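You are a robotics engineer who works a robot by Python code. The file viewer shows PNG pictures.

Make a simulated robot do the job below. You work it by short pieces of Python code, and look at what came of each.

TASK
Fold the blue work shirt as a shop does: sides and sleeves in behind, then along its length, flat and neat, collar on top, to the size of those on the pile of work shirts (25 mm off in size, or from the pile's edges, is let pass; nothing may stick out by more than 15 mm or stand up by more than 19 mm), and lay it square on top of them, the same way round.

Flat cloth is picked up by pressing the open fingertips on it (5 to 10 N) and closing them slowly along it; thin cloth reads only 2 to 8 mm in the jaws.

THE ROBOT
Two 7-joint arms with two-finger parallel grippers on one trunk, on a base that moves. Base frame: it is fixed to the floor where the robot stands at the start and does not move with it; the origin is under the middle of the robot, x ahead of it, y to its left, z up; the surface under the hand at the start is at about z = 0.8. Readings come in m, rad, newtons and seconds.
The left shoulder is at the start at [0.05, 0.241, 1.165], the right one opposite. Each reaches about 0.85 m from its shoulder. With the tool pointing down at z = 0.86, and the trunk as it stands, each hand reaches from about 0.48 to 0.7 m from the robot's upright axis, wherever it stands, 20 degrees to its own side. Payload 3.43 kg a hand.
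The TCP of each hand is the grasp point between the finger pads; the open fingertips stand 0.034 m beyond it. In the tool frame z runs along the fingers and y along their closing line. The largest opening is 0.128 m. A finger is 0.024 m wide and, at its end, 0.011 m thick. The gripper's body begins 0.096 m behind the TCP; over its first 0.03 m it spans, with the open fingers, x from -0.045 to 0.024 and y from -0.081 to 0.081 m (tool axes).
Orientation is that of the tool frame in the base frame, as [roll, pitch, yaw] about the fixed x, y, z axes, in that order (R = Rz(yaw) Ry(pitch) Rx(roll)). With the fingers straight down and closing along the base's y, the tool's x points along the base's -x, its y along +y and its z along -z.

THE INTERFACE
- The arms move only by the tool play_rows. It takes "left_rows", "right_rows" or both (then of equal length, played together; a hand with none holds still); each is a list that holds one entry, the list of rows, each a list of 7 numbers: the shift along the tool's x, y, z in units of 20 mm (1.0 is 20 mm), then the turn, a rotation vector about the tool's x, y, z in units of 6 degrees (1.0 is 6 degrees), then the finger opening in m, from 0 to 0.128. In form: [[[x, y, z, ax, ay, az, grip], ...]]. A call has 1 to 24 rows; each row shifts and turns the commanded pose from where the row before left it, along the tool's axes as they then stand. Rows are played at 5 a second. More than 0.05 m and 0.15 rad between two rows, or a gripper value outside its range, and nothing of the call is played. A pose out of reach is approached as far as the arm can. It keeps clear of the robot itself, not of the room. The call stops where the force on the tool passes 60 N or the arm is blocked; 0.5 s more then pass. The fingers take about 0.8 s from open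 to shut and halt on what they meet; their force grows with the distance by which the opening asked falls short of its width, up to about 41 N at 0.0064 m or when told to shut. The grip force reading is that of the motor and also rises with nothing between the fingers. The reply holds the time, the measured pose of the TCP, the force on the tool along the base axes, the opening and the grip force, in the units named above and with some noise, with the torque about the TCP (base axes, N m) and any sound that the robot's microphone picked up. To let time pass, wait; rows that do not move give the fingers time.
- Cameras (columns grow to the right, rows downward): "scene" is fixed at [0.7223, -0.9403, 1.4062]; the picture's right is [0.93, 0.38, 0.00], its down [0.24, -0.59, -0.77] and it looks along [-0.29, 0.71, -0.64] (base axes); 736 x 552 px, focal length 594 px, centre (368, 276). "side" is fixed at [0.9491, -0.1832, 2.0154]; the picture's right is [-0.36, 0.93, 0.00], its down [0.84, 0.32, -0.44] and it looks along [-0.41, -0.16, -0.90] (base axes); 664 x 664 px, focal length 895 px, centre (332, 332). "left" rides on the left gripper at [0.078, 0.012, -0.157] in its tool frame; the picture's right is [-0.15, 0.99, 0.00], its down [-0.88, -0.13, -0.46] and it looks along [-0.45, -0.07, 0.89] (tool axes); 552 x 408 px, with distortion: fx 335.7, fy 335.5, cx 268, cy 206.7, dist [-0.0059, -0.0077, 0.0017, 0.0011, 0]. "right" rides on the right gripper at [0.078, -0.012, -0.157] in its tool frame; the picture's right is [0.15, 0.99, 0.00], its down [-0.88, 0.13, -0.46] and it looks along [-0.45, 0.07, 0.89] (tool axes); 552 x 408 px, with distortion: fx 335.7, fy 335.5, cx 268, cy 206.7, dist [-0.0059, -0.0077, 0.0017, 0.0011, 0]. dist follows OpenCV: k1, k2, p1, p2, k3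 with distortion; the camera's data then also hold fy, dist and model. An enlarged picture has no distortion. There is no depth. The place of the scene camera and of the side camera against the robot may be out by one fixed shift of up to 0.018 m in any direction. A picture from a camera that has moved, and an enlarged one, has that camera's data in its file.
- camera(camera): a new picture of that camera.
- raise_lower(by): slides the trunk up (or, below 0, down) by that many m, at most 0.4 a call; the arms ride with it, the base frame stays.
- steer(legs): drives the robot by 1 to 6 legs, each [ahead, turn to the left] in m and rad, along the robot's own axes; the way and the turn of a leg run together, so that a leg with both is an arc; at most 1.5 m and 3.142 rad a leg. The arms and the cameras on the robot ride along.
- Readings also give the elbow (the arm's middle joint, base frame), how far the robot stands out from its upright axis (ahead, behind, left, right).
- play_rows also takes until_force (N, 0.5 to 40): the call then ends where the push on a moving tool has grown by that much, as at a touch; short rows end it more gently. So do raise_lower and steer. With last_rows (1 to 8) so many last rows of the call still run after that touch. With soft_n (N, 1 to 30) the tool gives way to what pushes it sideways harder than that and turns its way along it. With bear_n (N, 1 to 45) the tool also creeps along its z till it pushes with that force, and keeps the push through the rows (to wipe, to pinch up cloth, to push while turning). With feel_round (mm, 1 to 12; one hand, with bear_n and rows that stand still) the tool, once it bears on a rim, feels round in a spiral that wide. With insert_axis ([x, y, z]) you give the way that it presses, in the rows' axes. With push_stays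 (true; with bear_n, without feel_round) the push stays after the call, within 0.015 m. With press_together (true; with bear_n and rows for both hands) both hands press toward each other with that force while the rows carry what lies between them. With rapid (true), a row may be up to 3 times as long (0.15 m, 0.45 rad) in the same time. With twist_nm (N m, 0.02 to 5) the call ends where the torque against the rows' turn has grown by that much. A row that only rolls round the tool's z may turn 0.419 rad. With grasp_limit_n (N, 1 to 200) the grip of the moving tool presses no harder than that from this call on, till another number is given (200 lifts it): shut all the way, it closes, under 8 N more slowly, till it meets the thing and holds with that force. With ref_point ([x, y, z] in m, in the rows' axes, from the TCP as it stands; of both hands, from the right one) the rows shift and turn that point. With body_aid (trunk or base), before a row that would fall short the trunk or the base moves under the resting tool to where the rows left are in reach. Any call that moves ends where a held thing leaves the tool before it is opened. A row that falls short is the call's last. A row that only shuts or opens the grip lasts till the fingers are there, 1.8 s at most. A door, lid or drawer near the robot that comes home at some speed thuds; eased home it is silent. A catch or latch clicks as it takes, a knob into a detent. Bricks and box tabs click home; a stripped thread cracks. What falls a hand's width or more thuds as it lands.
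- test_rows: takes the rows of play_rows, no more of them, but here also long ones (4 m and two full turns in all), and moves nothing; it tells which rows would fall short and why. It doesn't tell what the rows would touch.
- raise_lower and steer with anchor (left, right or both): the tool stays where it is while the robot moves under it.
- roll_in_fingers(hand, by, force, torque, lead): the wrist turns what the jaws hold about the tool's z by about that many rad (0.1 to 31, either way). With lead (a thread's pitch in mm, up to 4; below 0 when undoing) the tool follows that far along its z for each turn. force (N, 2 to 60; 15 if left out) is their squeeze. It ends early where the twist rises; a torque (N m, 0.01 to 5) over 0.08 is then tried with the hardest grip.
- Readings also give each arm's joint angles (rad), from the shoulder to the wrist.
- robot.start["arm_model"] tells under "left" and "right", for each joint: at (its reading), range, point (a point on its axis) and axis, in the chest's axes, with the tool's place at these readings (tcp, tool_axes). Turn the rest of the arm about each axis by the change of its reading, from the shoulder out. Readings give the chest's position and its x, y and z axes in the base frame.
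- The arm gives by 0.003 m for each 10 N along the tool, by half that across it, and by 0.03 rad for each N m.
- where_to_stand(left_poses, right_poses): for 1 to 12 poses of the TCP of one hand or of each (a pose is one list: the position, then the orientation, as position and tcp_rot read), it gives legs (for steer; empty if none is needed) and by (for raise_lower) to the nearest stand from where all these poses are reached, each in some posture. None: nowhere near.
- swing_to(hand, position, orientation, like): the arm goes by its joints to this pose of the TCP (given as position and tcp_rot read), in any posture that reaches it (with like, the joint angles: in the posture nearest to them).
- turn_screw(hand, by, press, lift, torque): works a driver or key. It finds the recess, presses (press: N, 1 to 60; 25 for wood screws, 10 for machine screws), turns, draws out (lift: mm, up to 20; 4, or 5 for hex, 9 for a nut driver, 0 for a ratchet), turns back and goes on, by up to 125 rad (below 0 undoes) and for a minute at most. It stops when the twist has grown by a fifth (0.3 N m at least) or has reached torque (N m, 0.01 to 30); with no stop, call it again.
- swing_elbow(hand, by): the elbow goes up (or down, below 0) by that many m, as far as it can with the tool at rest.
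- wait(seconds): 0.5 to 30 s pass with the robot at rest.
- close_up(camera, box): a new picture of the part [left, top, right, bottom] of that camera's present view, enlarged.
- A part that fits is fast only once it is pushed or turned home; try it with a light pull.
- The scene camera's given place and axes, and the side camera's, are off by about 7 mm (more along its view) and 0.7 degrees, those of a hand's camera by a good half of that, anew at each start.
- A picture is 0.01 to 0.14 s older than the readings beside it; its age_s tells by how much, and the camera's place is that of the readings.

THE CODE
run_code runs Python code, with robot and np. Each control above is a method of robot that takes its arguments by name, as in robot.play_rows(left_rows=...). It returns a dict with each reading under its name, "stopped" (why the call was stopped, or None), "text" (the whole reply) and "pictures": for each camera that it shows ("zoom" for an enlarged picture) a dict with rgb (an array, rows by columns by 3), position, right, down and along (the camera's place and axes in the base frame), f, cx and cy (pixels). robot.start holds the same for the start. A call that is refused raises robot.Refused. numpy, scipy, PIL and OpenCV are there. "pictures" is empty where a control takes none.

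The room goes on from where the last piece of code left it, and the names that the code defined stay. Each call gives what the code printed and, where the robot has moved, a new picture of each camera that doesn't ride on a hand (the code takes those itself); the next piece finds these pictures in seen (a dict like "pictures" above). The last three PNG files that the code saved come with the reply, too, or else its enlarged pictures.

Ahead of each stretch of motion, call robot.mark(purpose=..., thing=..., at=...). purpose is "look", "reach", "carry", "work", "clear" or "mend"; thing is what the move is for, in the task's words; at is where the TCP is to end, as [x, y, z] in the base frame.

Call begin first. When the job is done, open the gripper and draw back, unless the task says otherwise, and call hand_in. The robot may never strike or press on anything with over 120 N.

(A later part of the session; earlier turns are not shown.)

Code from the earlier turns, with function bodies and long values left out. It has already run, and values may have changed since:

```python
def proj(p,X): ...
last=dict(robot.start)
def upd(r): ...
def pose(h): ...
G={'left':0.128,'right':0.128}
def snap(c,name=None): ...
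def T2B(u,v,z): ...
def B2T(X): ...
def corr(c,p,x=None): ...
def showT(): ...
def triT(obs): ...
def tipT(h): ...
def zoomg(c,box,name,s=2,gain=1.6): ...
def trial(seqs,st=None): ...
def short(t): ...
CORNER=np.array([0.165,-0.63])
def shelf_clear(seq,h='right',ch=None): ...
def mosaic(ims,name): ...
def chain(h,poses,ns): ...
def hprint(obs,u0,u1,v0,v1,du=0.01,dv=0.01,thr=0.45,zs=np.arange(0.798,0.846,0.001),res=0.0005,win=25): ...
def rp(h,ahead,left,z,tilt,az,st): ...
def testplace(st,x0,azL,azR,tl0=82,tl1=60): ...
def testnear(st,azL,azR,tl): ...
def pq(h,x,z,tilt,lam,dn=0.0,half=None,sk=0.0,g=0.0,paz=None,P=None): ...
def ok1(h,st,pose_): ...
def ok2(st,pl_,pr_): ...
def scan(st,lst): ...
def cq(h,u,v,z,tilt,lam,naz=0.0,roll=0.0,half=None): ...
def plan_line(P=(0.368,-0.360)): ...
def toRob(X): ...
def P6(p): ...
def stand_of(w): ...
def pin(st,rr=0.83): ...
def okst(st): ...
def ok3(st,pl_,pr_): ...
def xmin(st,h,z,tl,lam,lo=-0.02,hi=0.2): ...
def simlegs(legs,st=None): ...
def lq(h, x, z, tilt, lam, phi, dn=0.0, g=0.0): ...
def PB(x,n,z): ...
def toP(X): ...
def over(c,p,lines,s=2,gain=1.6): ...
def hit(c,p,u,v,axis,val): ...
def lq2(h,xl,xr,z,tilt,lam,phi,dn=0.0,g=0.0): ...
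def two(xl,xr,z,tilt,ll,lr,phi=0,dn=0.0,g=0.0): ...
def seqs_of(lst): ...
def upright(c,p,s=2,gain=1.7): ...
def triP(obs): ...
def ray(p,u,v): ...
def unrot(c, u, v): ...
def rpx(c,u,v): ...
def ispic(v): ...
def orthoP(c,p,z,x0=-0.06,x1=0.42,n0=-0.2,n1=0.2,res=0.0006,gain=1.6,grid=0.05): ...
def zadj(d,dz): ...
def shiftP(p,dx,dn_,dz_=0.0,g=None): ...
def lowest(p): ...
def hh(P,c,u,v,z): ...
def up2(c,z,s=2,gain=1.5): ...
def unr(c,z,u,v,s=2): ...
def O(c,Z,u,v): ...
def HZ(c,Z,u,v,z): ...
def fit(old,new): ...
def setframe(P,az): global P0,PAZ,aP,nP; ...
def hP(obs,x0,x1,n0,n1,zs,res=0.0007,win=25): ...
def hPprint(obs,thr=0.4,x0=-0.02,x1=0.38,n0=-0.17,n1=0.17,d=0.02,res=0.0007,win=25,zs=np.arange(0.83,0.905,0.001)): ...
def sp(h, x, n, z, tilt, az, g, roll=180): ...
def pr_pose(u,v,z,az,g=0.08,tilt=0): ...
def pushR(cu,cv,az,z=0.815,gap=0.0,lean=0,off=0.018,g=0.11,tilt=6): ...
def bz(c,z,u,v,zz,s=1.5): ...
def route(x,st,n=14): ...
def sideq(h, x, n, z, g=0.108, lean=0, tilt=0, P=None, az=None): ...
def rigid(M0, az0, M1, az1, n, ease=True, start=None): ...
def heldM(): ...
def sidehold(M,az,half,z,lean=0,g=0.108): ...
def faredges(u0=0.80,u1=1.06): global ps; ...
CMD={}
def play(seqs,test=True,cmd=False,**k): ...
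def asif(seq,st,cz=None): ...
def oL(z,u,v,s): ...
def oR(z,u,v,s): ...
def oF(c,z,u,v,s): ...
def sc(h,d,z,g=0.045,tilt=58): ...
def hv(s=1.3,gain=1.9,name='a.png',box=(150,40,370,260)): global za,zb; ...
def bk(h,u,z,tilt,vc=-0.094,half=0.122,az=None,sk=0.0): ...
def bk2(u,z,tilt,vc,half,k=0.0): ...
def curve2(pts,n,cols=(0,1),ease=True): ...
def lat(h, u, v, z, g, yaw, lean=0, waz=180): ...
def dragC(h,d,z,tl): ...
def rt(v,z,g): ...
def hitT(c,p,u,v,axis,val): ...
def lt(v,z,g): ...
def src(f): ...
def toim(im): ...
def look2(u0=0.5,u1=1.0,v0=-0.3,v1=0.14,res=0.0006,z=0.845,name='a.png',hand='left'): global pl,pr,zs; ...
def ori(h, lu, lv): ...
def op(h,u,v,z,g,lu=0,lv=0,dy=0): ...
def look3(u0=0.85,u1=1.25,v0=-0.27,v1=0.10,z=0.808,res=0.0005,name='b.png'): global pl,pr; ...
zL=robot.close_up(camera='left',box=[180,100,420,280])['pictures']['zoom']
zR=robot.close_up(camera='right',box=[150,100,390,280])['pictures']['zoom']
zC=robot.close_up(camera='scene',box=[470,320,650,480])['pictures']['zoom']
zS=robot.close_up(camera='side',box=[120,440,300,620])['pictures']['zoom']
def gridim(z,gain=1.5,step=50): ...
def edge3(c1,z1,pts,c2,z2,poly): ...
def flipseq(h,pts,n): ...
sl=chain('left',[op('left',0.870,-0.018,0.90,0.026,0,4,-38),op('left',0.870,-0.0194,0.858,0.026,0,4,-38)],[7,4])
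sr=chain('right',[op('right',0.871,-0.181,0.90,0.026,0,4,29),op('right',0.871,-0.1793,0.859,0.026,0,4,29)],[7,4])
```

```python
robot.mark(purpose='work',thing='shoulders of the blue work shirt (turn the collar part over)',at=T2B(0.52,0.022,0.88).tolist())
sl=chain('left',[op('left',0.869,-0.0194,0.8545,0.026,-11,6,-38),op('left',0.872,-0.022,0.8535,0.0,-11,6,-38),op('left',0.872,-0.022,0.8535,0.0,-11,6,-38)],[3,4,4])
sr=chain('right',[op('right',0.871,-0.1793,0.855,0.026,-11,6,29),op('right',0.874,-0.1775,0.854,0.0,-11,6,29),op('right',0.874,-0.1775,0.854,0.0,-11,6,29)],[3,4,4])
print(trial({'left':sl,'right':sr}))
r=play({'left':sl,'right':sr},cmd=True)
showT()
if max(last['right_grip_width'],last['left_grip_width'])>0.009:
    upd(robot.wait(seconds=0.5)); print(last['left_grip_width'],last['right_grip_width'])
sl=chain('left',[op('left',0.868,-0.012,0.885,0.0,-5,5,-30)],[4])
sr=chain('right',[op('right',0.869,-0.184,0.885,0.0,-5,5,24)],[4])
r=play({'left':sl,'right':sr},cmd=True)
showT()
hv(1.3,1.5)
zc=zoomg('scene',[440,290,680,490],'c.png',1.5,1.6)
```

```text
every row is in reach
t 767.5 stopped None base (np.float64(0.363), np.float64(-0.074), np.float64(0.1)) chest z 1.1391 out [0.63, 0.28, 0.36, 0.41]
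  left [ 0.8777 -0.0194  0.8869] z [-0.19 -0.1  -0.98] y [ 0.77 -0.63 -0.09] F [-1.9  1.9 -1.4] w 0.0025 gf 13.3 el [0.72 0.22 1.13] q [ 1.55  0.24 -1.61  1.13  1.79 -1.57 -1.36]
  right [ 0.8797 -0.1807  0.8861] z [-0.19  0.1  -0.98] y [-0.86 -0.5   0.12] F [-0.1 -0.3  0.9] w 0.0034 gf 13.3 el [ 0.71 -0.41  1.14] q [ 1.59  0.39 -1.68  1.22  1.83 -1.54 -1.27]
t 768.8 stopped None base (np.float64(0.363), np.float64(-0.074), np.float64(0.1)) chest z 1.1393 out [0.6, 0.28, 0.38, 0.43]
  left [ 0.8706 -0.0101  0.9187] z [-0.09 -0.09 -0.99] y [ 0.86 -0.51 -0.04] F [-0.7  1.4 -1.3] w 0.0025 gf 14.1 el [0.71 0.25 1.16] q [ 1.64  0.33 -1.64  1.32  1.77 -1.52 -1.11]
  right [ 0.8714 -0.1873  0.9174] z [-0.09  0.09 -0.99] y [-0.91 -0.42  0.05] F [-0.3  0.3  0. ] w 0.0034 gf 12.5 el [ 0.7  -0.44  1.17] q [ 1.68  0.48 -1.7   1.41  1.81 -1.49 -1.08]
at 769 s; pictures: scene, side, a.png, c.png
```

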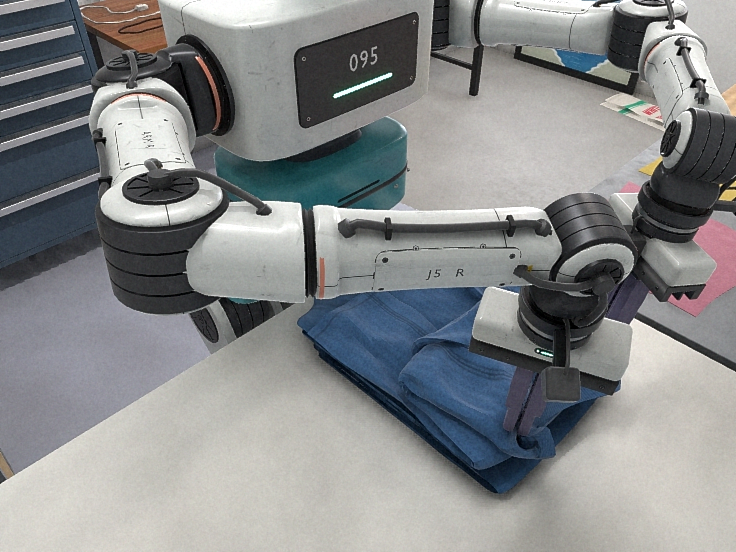

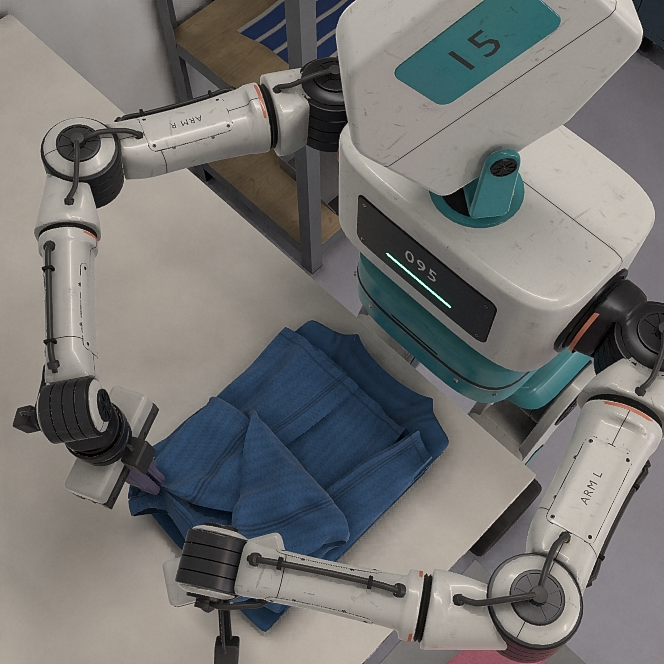

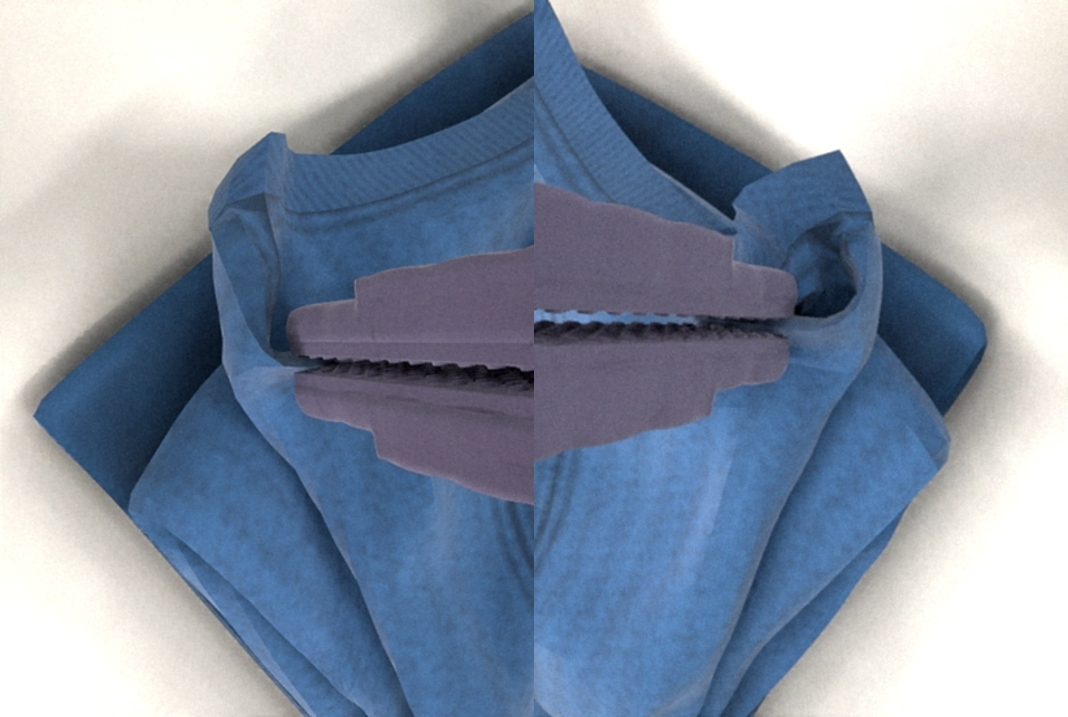

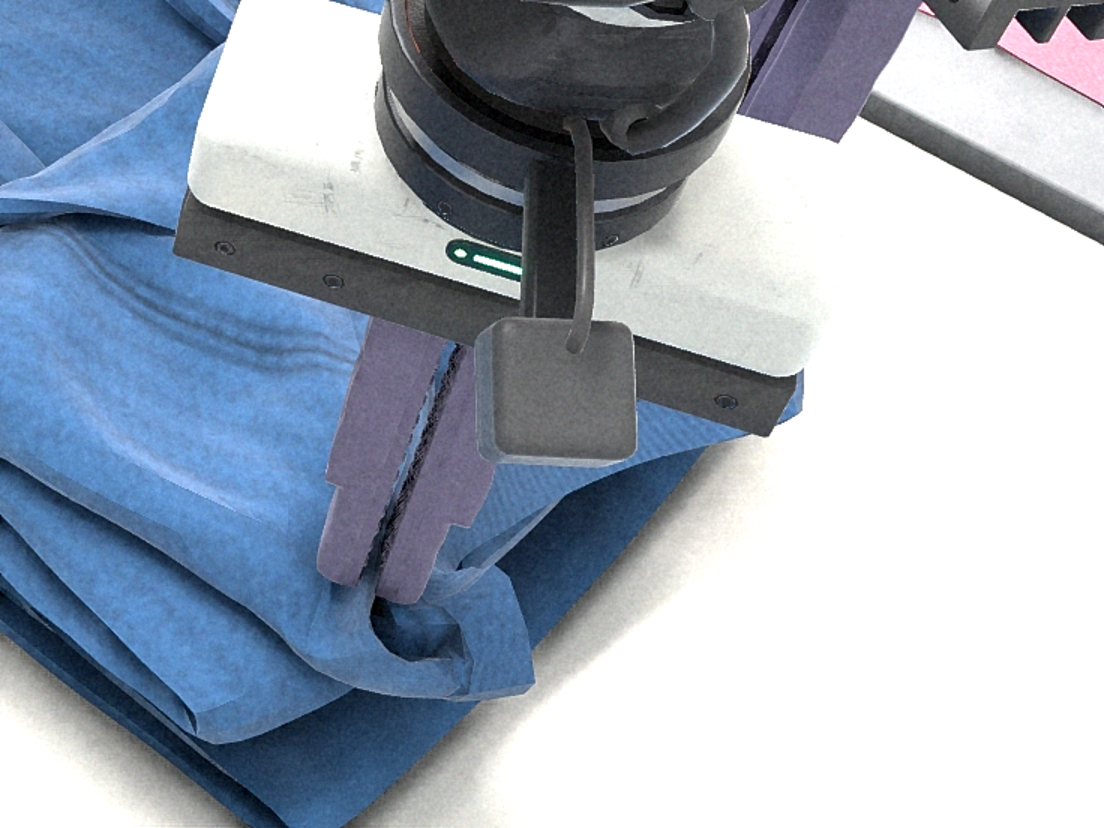

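```python
sl=flipseq('left',[[0.868,-0.012,0.885,-5,5,-30],[0.855,0.012,0.925,0,4,-15],[0.825,0.022,0.968,5,3,-5]],9)
sr=flipseq('right',[[0.869,-0.184,0.885,-5,5,24],[0.855,-0.202,0.925,0,4,13],[0.825,-0.21,0.968,5,3,5]],9)
r=play({'left':sl,'right':sr},cmd=True)
showT(); print(tipT('left'),tipT('right'))
pl=snap('left'); pr=snap('right')
mosaic([np.array(up2('left',pl,1.5,1.4)),np.array(up2('right',pr,1.5,1.4))],'b.png')
zc=zoomg('scene',[370,200,700,500],'c.png',1.5,1.6)
zs=zoomg('side',[100,360,400,660],'a.png',1.4,2.0)
```

```text
t 771.2 stopped None base (np.float64(0.363), np.float64(-0.074), np.float64(0.1)) chest z 1.1401 out [0.52, 0.28, 0.44, 0.48]
  left [0.821  0.0226 1.0013] z [ 0.08 -0.05 -1.  ] y [ 0.99 -0.08  0.09] F [-0.4  2.2 -1.7] w 0.0025 gf 13.6 el [0.68 0.31 1.21] q [ 1.84  0.52 -1.6   1.74  1.76 -1.56 -0.43]
  right [ 0.8211 -0.2113  1.0008] z [ 0.09  0.05 -0.99] y [-0.99 -0.08 -0.09] F [0.8 0.8 0.3] w 0.0032 gf 12.4 el [ 0.66 -0.49  1.22] q [ 1.89  0.67 -1.67  1.81  1.78 -1.52 -0.52]
[0.82376578 0.02085224 0.96745725] [ 0.82419576 -0.20951967  0.96698476]
at 771 s; pictures: scene, side, b.png, c.png, a.png
```

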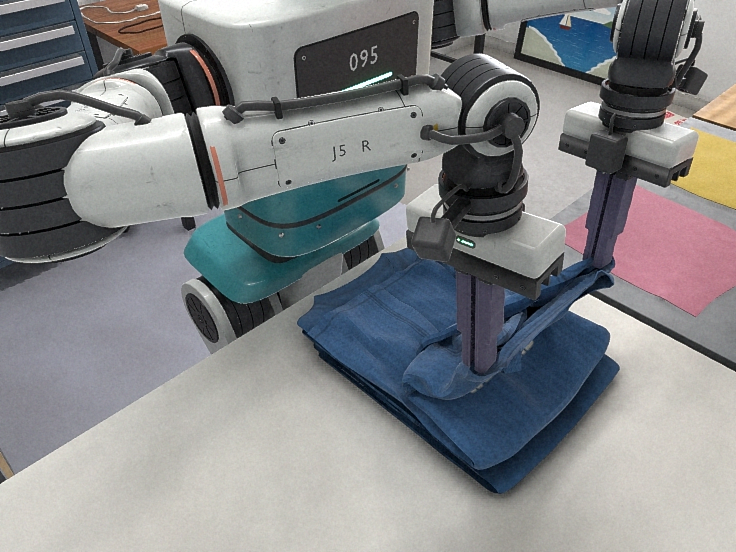

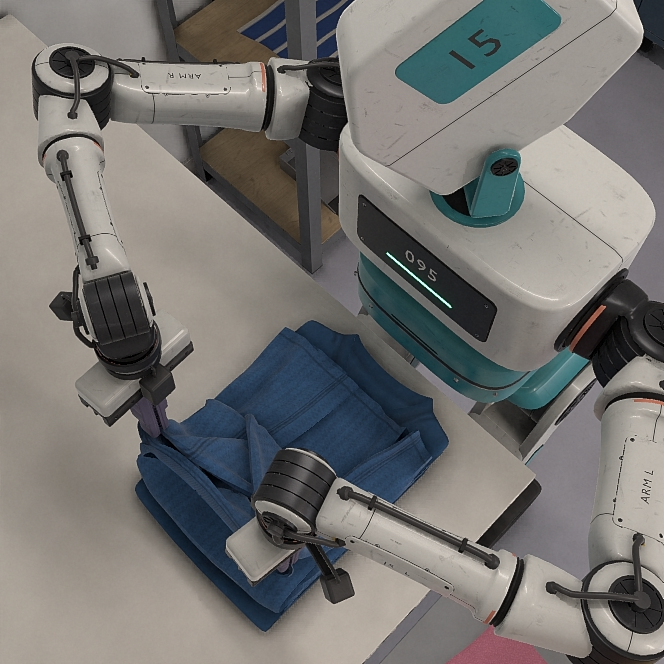

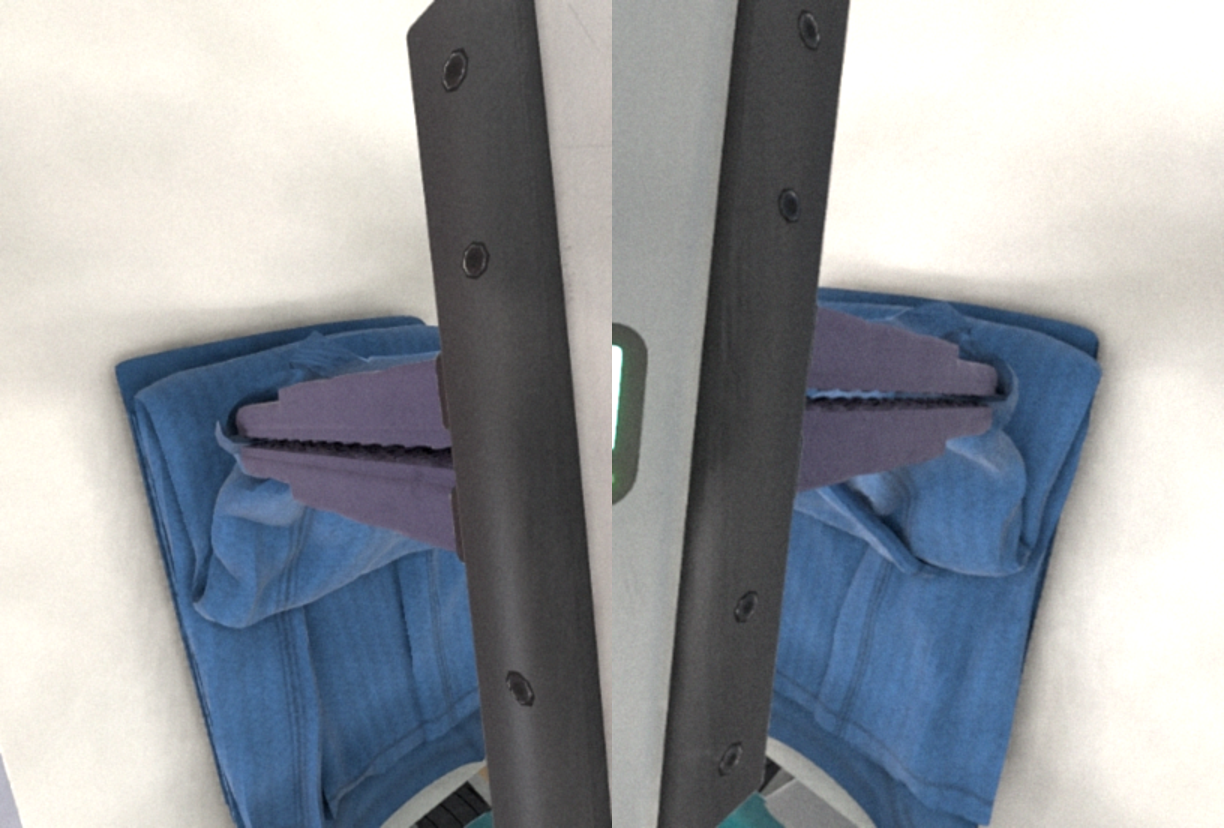

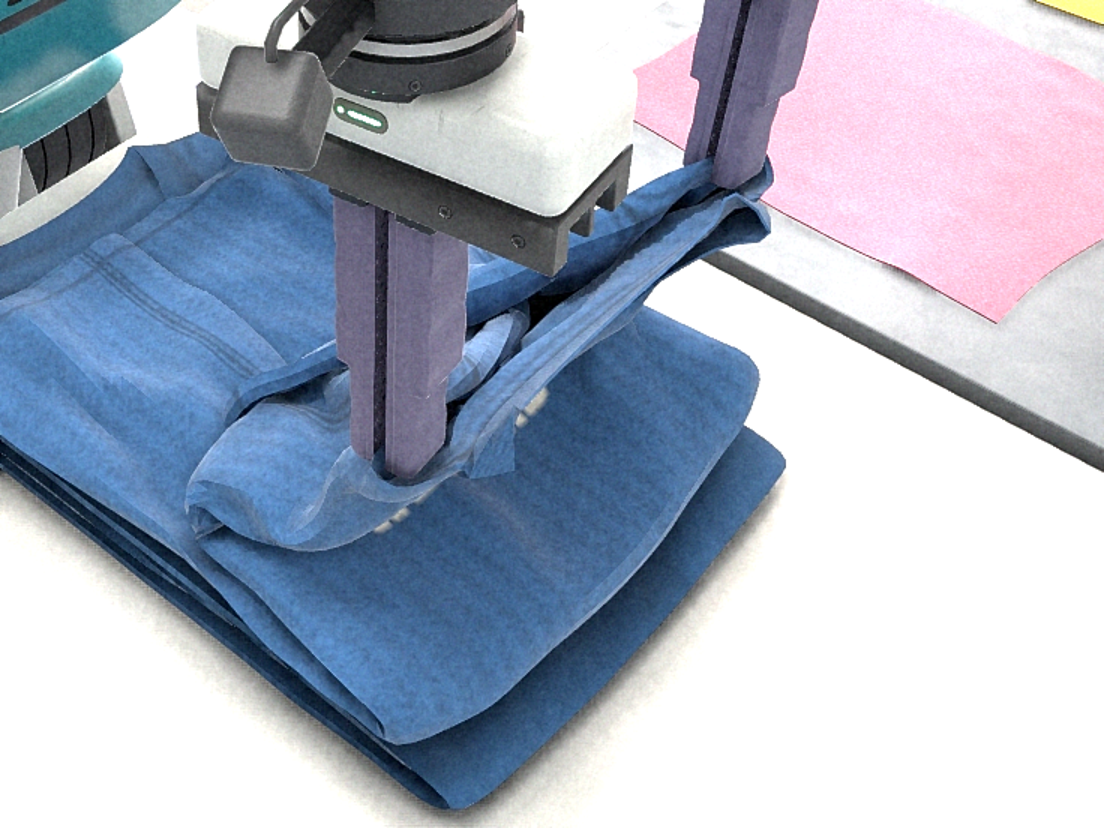

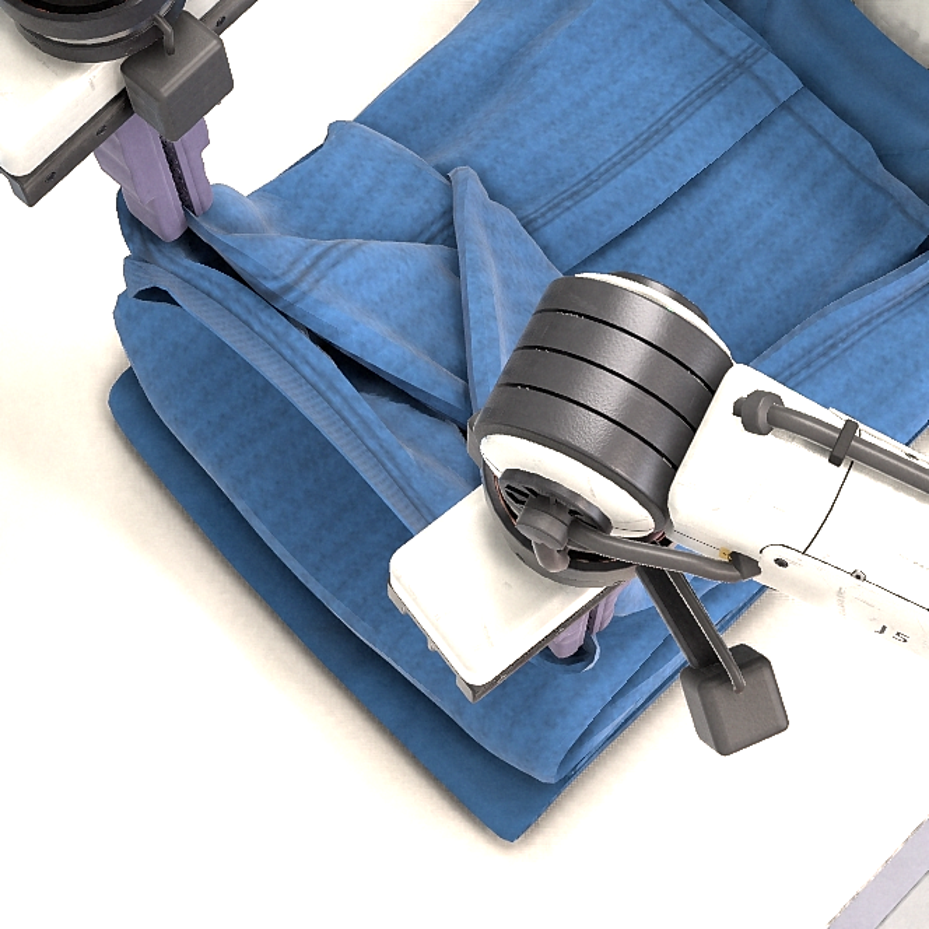

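```python
sl=flipseq('left',[[0.825,0.022,0.968,5,3,-5],[0.775,0.023,1.005,10,2,-2],[0.71,0.023,1.02,15,2,0]],8)
sr=flipseq('right',[[0.825,-0.21,0.968,5,3,5],[0.775,-0.211,1.005,10,2,2],[0.71,-0.211,1.02,15,2,0]],8)
print(trial({'left':sl,'right':sr}))
r=play({'left':sl,'right':sr},cmd=True)
showT(); print(tipT('left'),tipT('right'))
pl=snap('left'); pr=snap('right')
mosaic([np.array(up2('left',pl,1.5,1.4)),np.array(up2('right',pr,1.5,1.4))],'b.png')
zc=zoomg('scene',[300,150,680,500],'c.png',1.5,1.6)
zs=zoomg('side',[120,330,450,660],'a.png',1.4,2.0)
```

```text
every row is in reach
t 773.2 stopped None base (np.float64(0.363), np.float64(-0.074), np.float64(0.1)) chest z 1.1393 out [0.38, 0.28, 0.46, 0.51]
  left [0.7001 0.0235 1.0524] z [ 0.26 -0.03 -0.97] y [0.97 0.01 0.26] F [-4.1  0.4 -0.7] w 0.0025 gf 13.3 el [0.65 0.33 1.26] q [ 2.05  0.61 -1.49  2.24  1.84 -1.58  0.09]
  right [ 0.7    -0.2117  1.0515] z [ 0.26  0.03 -0.97] y [-0.97  0.01 -0.26] F [0.4 1.1 0.2] w 0.0032 gf 12.2 el [ 0.61 -0.52  1.26] q [ 2.11  0.79 -1.55  2.32  1.86 -1.56 -0.03]
[0.70880356 0.02239275 1.01955707] [ 0.70874457 -0.21053096  1.01865931]
at 773 s; pictures: scene, side, b.png, c.png, a.png
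```

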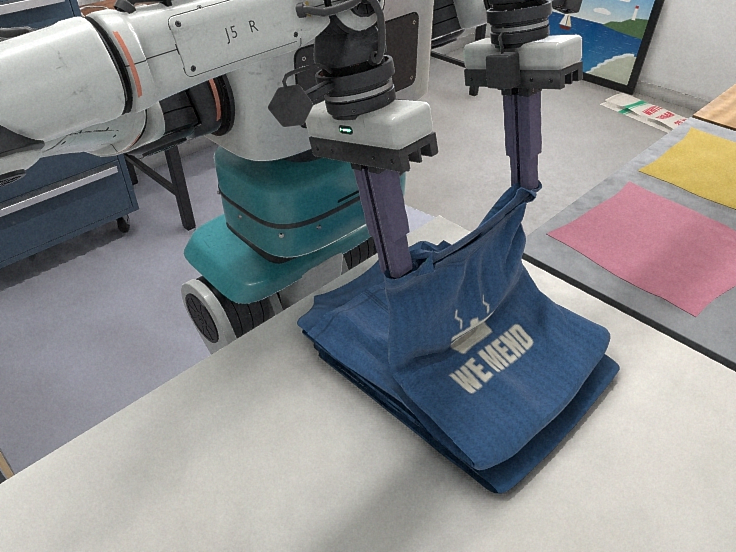

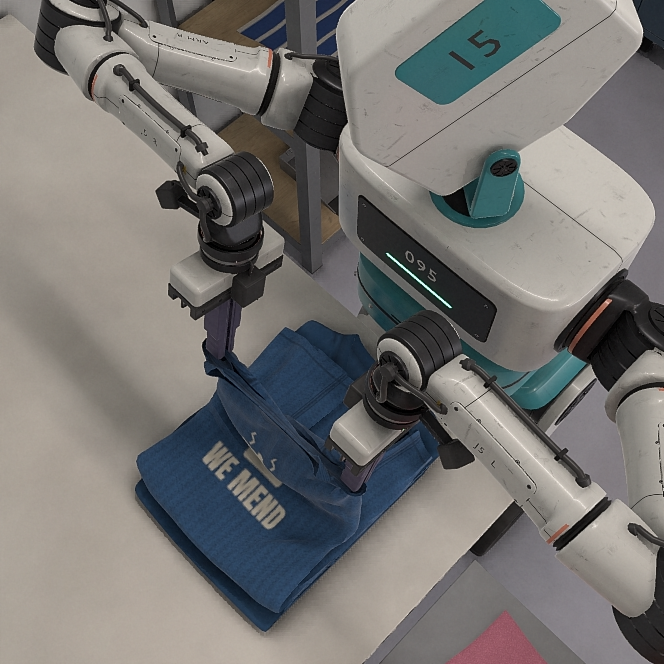

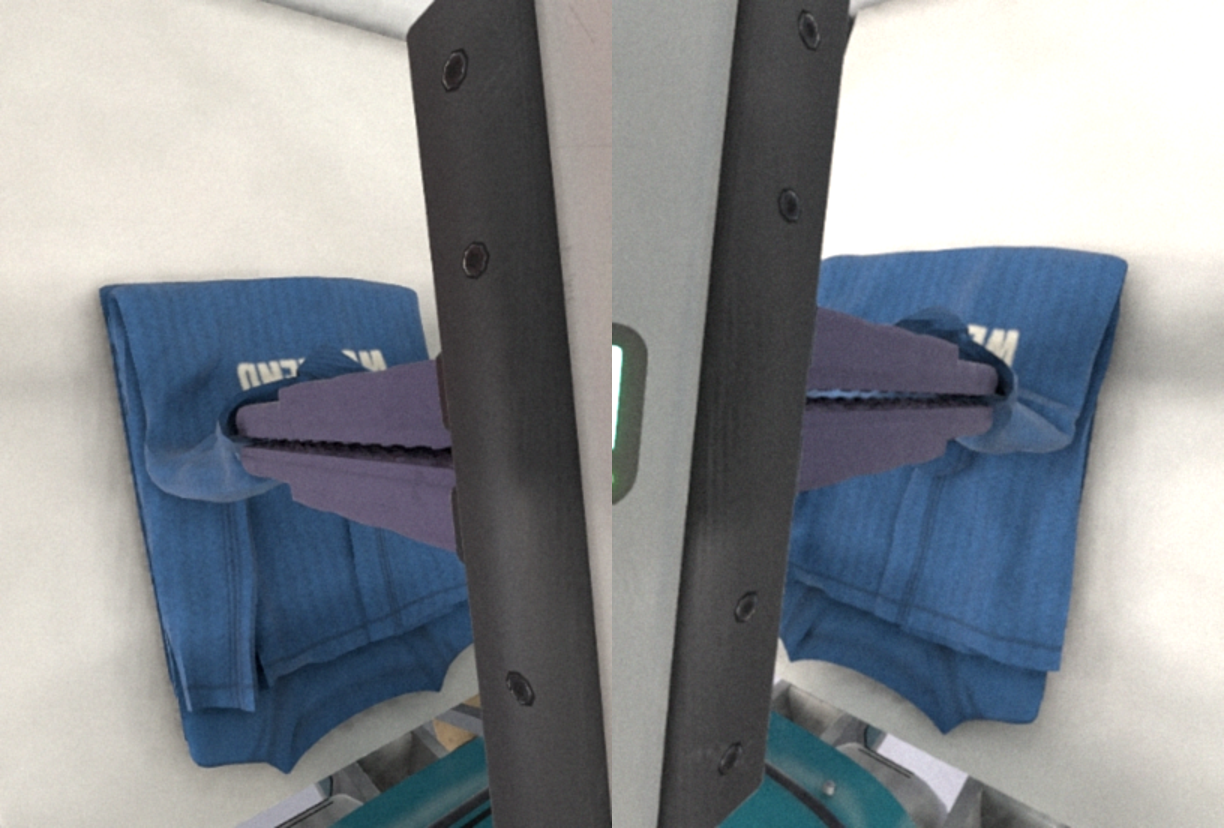

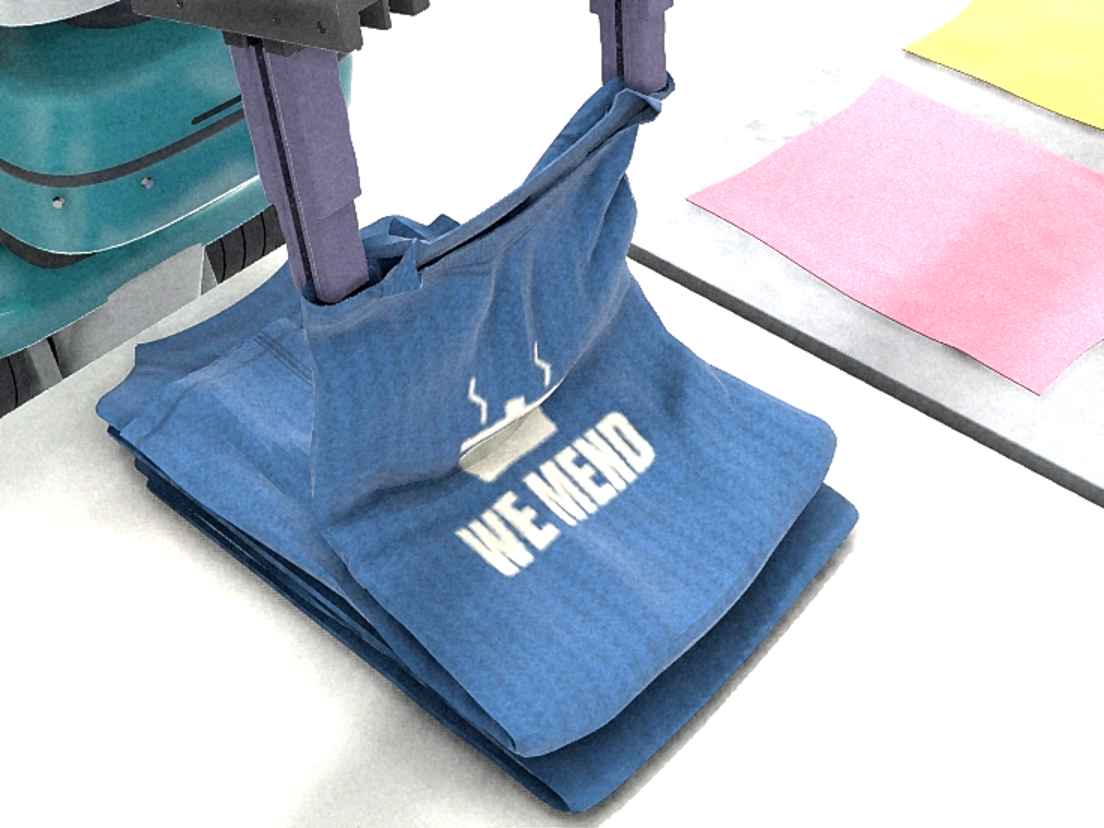

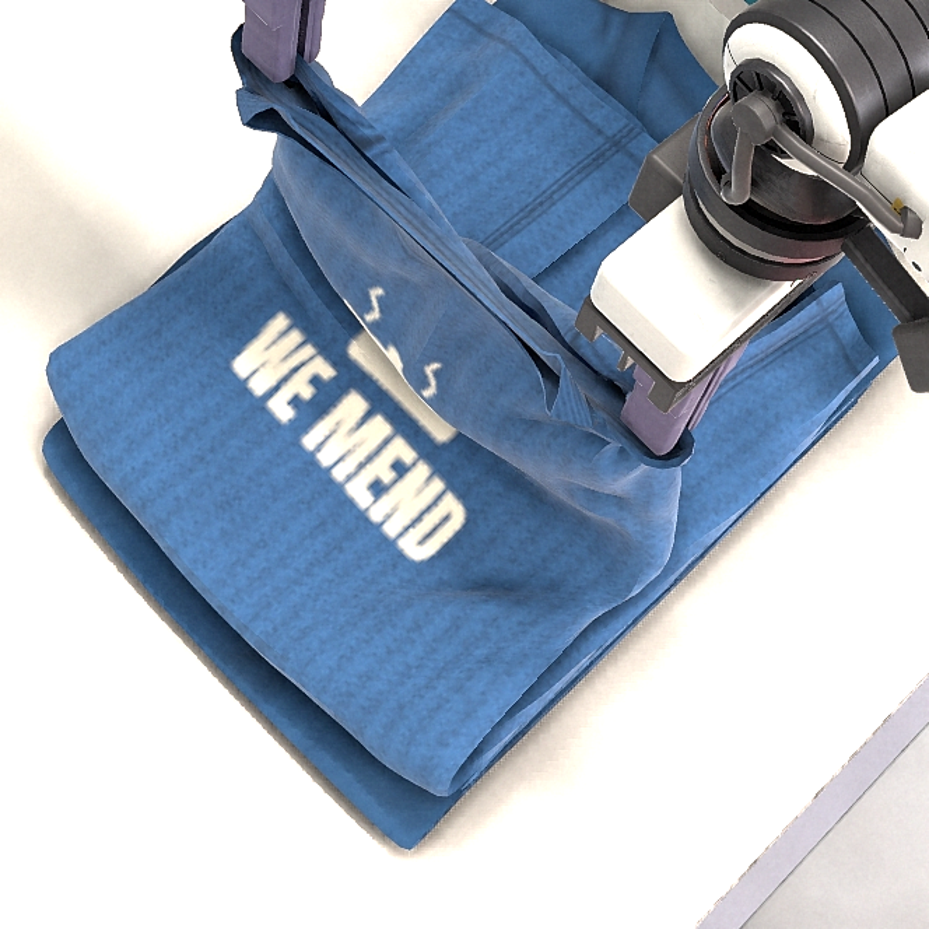

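```python
upd(robot.steer(legs=[[-0.305,0.0]],anchor='both'))
for h in('left','right'): CMD[h]=(*pose(h),G[h])
showT(); print(B2T(last['chest position']).round(4),tipT('left'),tipT('right'))
ptsL=[[0.71,0.023,1.02,15,2,0],[0.635,0.024,0.998,35,2,0],[0.572,0.025,0.945,52,2,0]]
ptsR=[[0.71,-0.211,1.02,15,2,0],[0.635,-0.212,0.998,35,2,0],[0.572,-0.213,0.945,52,2,0]]
sl=flipseq('left',ptsL,11); sr=flipseq('right',ptsR,11)
print(trial({'left':sl+flipseq('left',[ptsL[-1],[0.535,0.025,0.865,60,2,0]],6),'right':sr+flipseq('right',[ptsR[-1],[0.535,-0.213,0.865,60,2,0]],6)}))
```

```text
t 780.2 stopped None base (np.float64(0.058), np.float64(-0.073), np.float64(0.2)) chest z 1.1401 out [0.68, 0.28, 0.34, 0.38]
  left [0.7031 0.0245 1.052 ] z [ 0.26 -0.03 -0.97] y [0.97 0.01 0.26] F [-2.3  1.2 -1.2] w 0.0025 gf 13.4 el [0.41 0.21 1.22] q [ 1.85  0.19 -1.62  0.89  1.64 -1.53 -0.86]
  right [ 0.7038 -0.2108  1.0515] z [ 0.26  0.04 -0.97] y [-0.97  0.01 -0.26] F [-0.   0.1  0.4] w 0.0032 gf 12.4 el [ 0.4  -0.39  1.23] q [ 1.87  0.31 -1.66  0.98  1.67 -1.51 -0.9 ]
[ 0.0611 -0.0714  1.1401] [0.71181821 0.02343734 1.01914837] [ 0.71249834 -0.20954172  1.01866167]
every row is in reach
at 780 s; pictures: scene, side
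```

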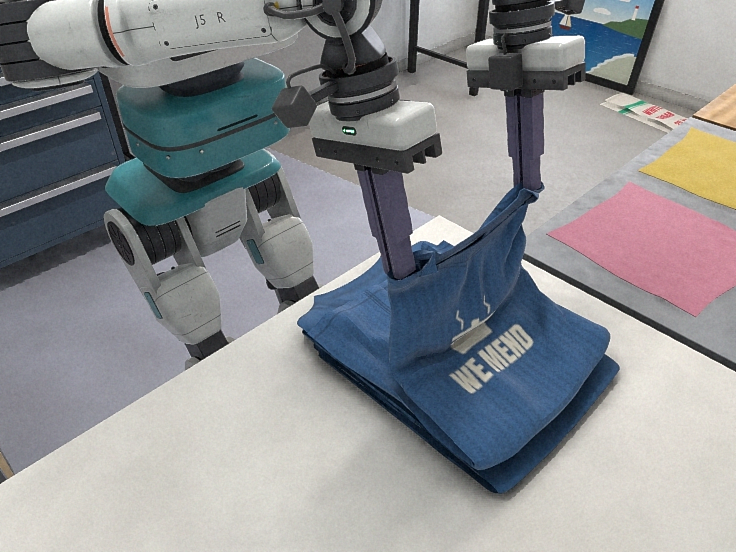

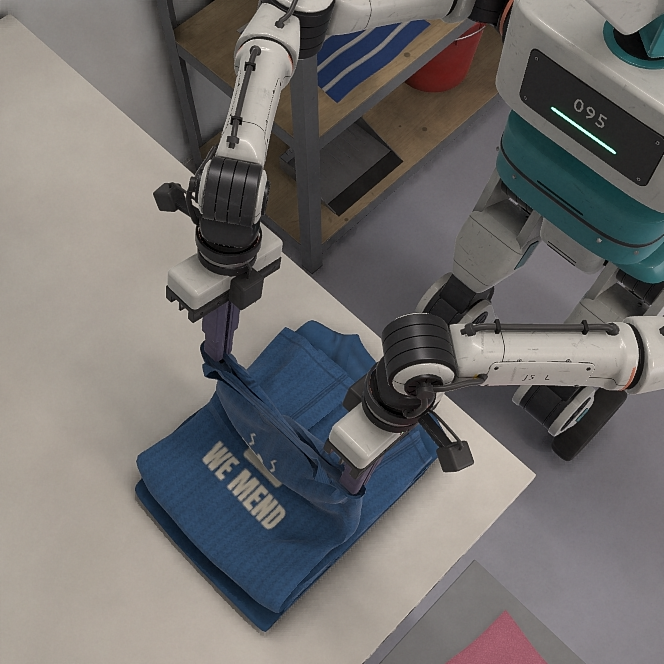

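```python
cl=shelf_clear(sr+flipseq('right',[ptsR[-1],[0.535,-0.213,0.865,60,2,0],[0.48,-0.215,0.90,60,2,0]],10)); print(cl,CORNER)
if cl[0]>0.085:
    r=play({'left':sl,'right':sr},cmd=True)
    showT(); print(tipT('left'),tipT('right'))
    pl=snap('left'); pr=snap('right')
    mosaic([np.array(up2('left',pl,1.5,1.4)),np.array(up2('right',pr,1.5,1.4))],'b.png')
    zc=zoomg('scene',[260,150,660,500],'c.png',1.5,1.6)
    look2(0.45,0.95,hand=None,z=0.86)
```

```text
(np.float64(0.214), array([ 0.38, -0.45,  1.08])) [ 0.165 -0.63 ]
t 783.0 stopped None base (np.float64(0.058), np.float64(-0.073), np.float64(0.2)) chest z 1.14 out [0.52, 0.28, 0.46, 0.51]
  left [0.5451 0.0256 0.9662] z [ 0.79 -0.02 -0.62] y [0.62 0.03 0.79] F [-0.3  1.3  2. ] w 0.0025 gf 13.4 el [0.38 0.32 1.19] q [ 1.78  0.56 -1.88  2.3   0.67 -1.49  0.32]
  right [ 0.5452 -0.2139  0.9663] z [ 0.79  0.02 -0.62] y [-0.62  0.02 -0.79] F [-0.5  0.7  2.1] w 0.0032 gf 11.5 el [ 0.35 -0.51  1.19] q [ 1.8   0.75 -1.92  2.37  0.62 -1.42  0.24]
[0.57183234 0.02493778 0.94519924] [ 0.57204068 -0.21318622  0.94537948]
at 783 s; pictures: scene, side, b.png, c.png, a.png
```

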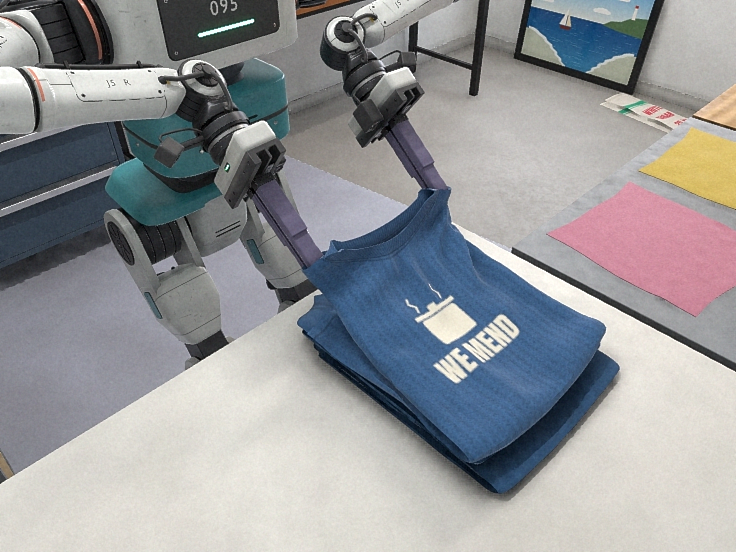

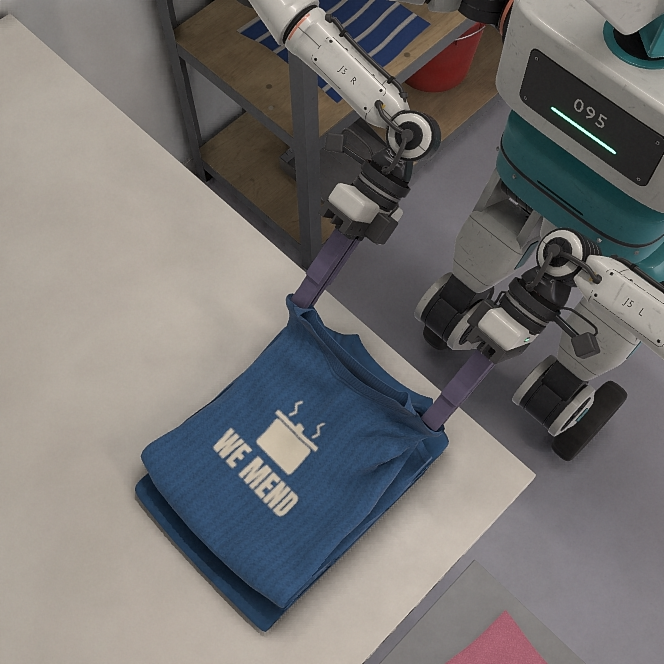

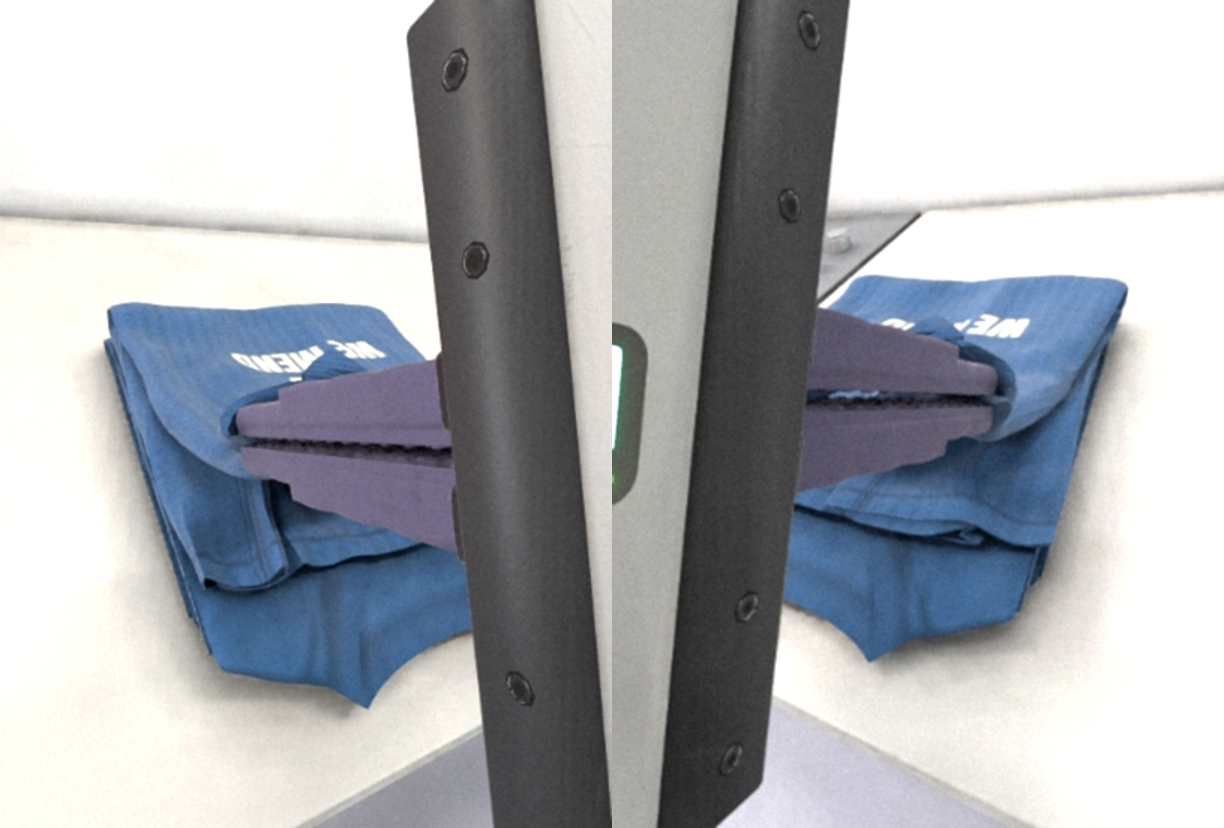

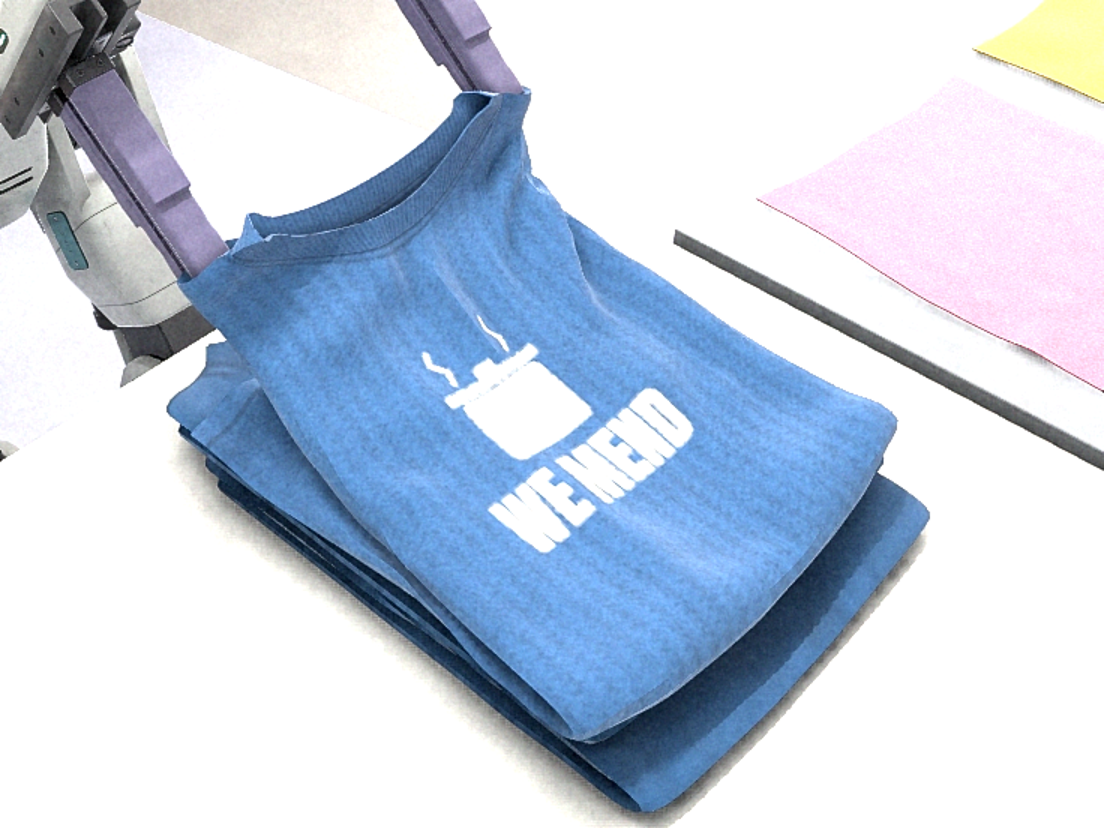

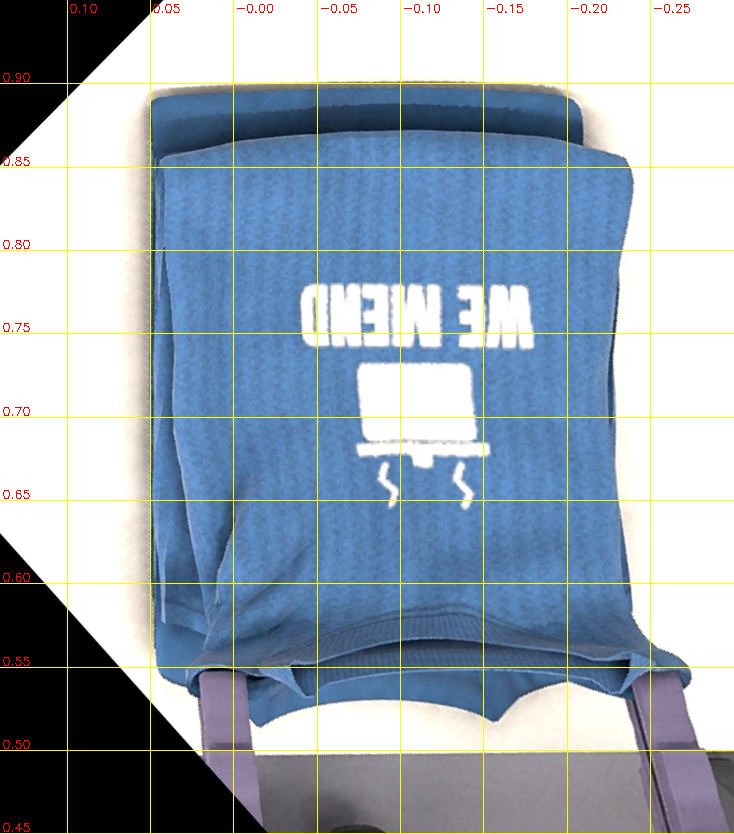

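```python
sl=flipseq('left',[ptsL[-1],[0.553,0.028,0.912,57,2,0],[0.543,0.030,0.882,60,2,0]],6)
sr=flipseq('right',[ptsR[-1],[0.553,-0.211,0.912,57,2,0],[0.543,-0.209,0.882,60,2,0]],6)
r=play({'left':sl,'right':sr},cmd=True)
showT(); print(tipT('left'),tipT('right'))
pl=snap('left'); pr=snap('right')
mosaic([np.array(up2('left',pl,1.5,1.4)),np.array(up2('right',pr,1.5,1.4))],'b.png')
zc=zoomg('scene',[260,180,660,510],'c.png',1.5,1.4)
look2(0.45,0.95,hand=None,z=0.865)
```

```text
t 785.5 stopped None base (np.float64(0.058), np.float64(-0.073), np.float64(0.2)) chest z 1.1426 out [0.49, 0.28, 0.44, 0.49]
  left [0.514  0.0307 0.8996] z [ 0.87 -0.02 -0.5 ] y [0.5  0.03 0.86] F [-1.8  0.5  2.6] w 0.0025 gf 13.2 el [0.39 0.3  1.14] q [ 1.59  0.48 -2.11  2.35  0.23 -1.66  0.55]
  right [ 0.514  -0.2099  0.8992] z [ 0.86  0.02 -0.5 ] y [-0.5   0.03 -0.86] F [-0.7  1.1  2.1] w 0.0031 gf 12.0 el [ 0.37 -0.49  1.13] q [ 1.56  0.66 -2.12  2.42  0.13 -1.6   0.46]
[0.54345832 0.03020075 0.88256321] [ 0.54338508 -0.20914003  0.88210567]
at 785 s; pictures: scene, side, b.png, c.png, a.png
```

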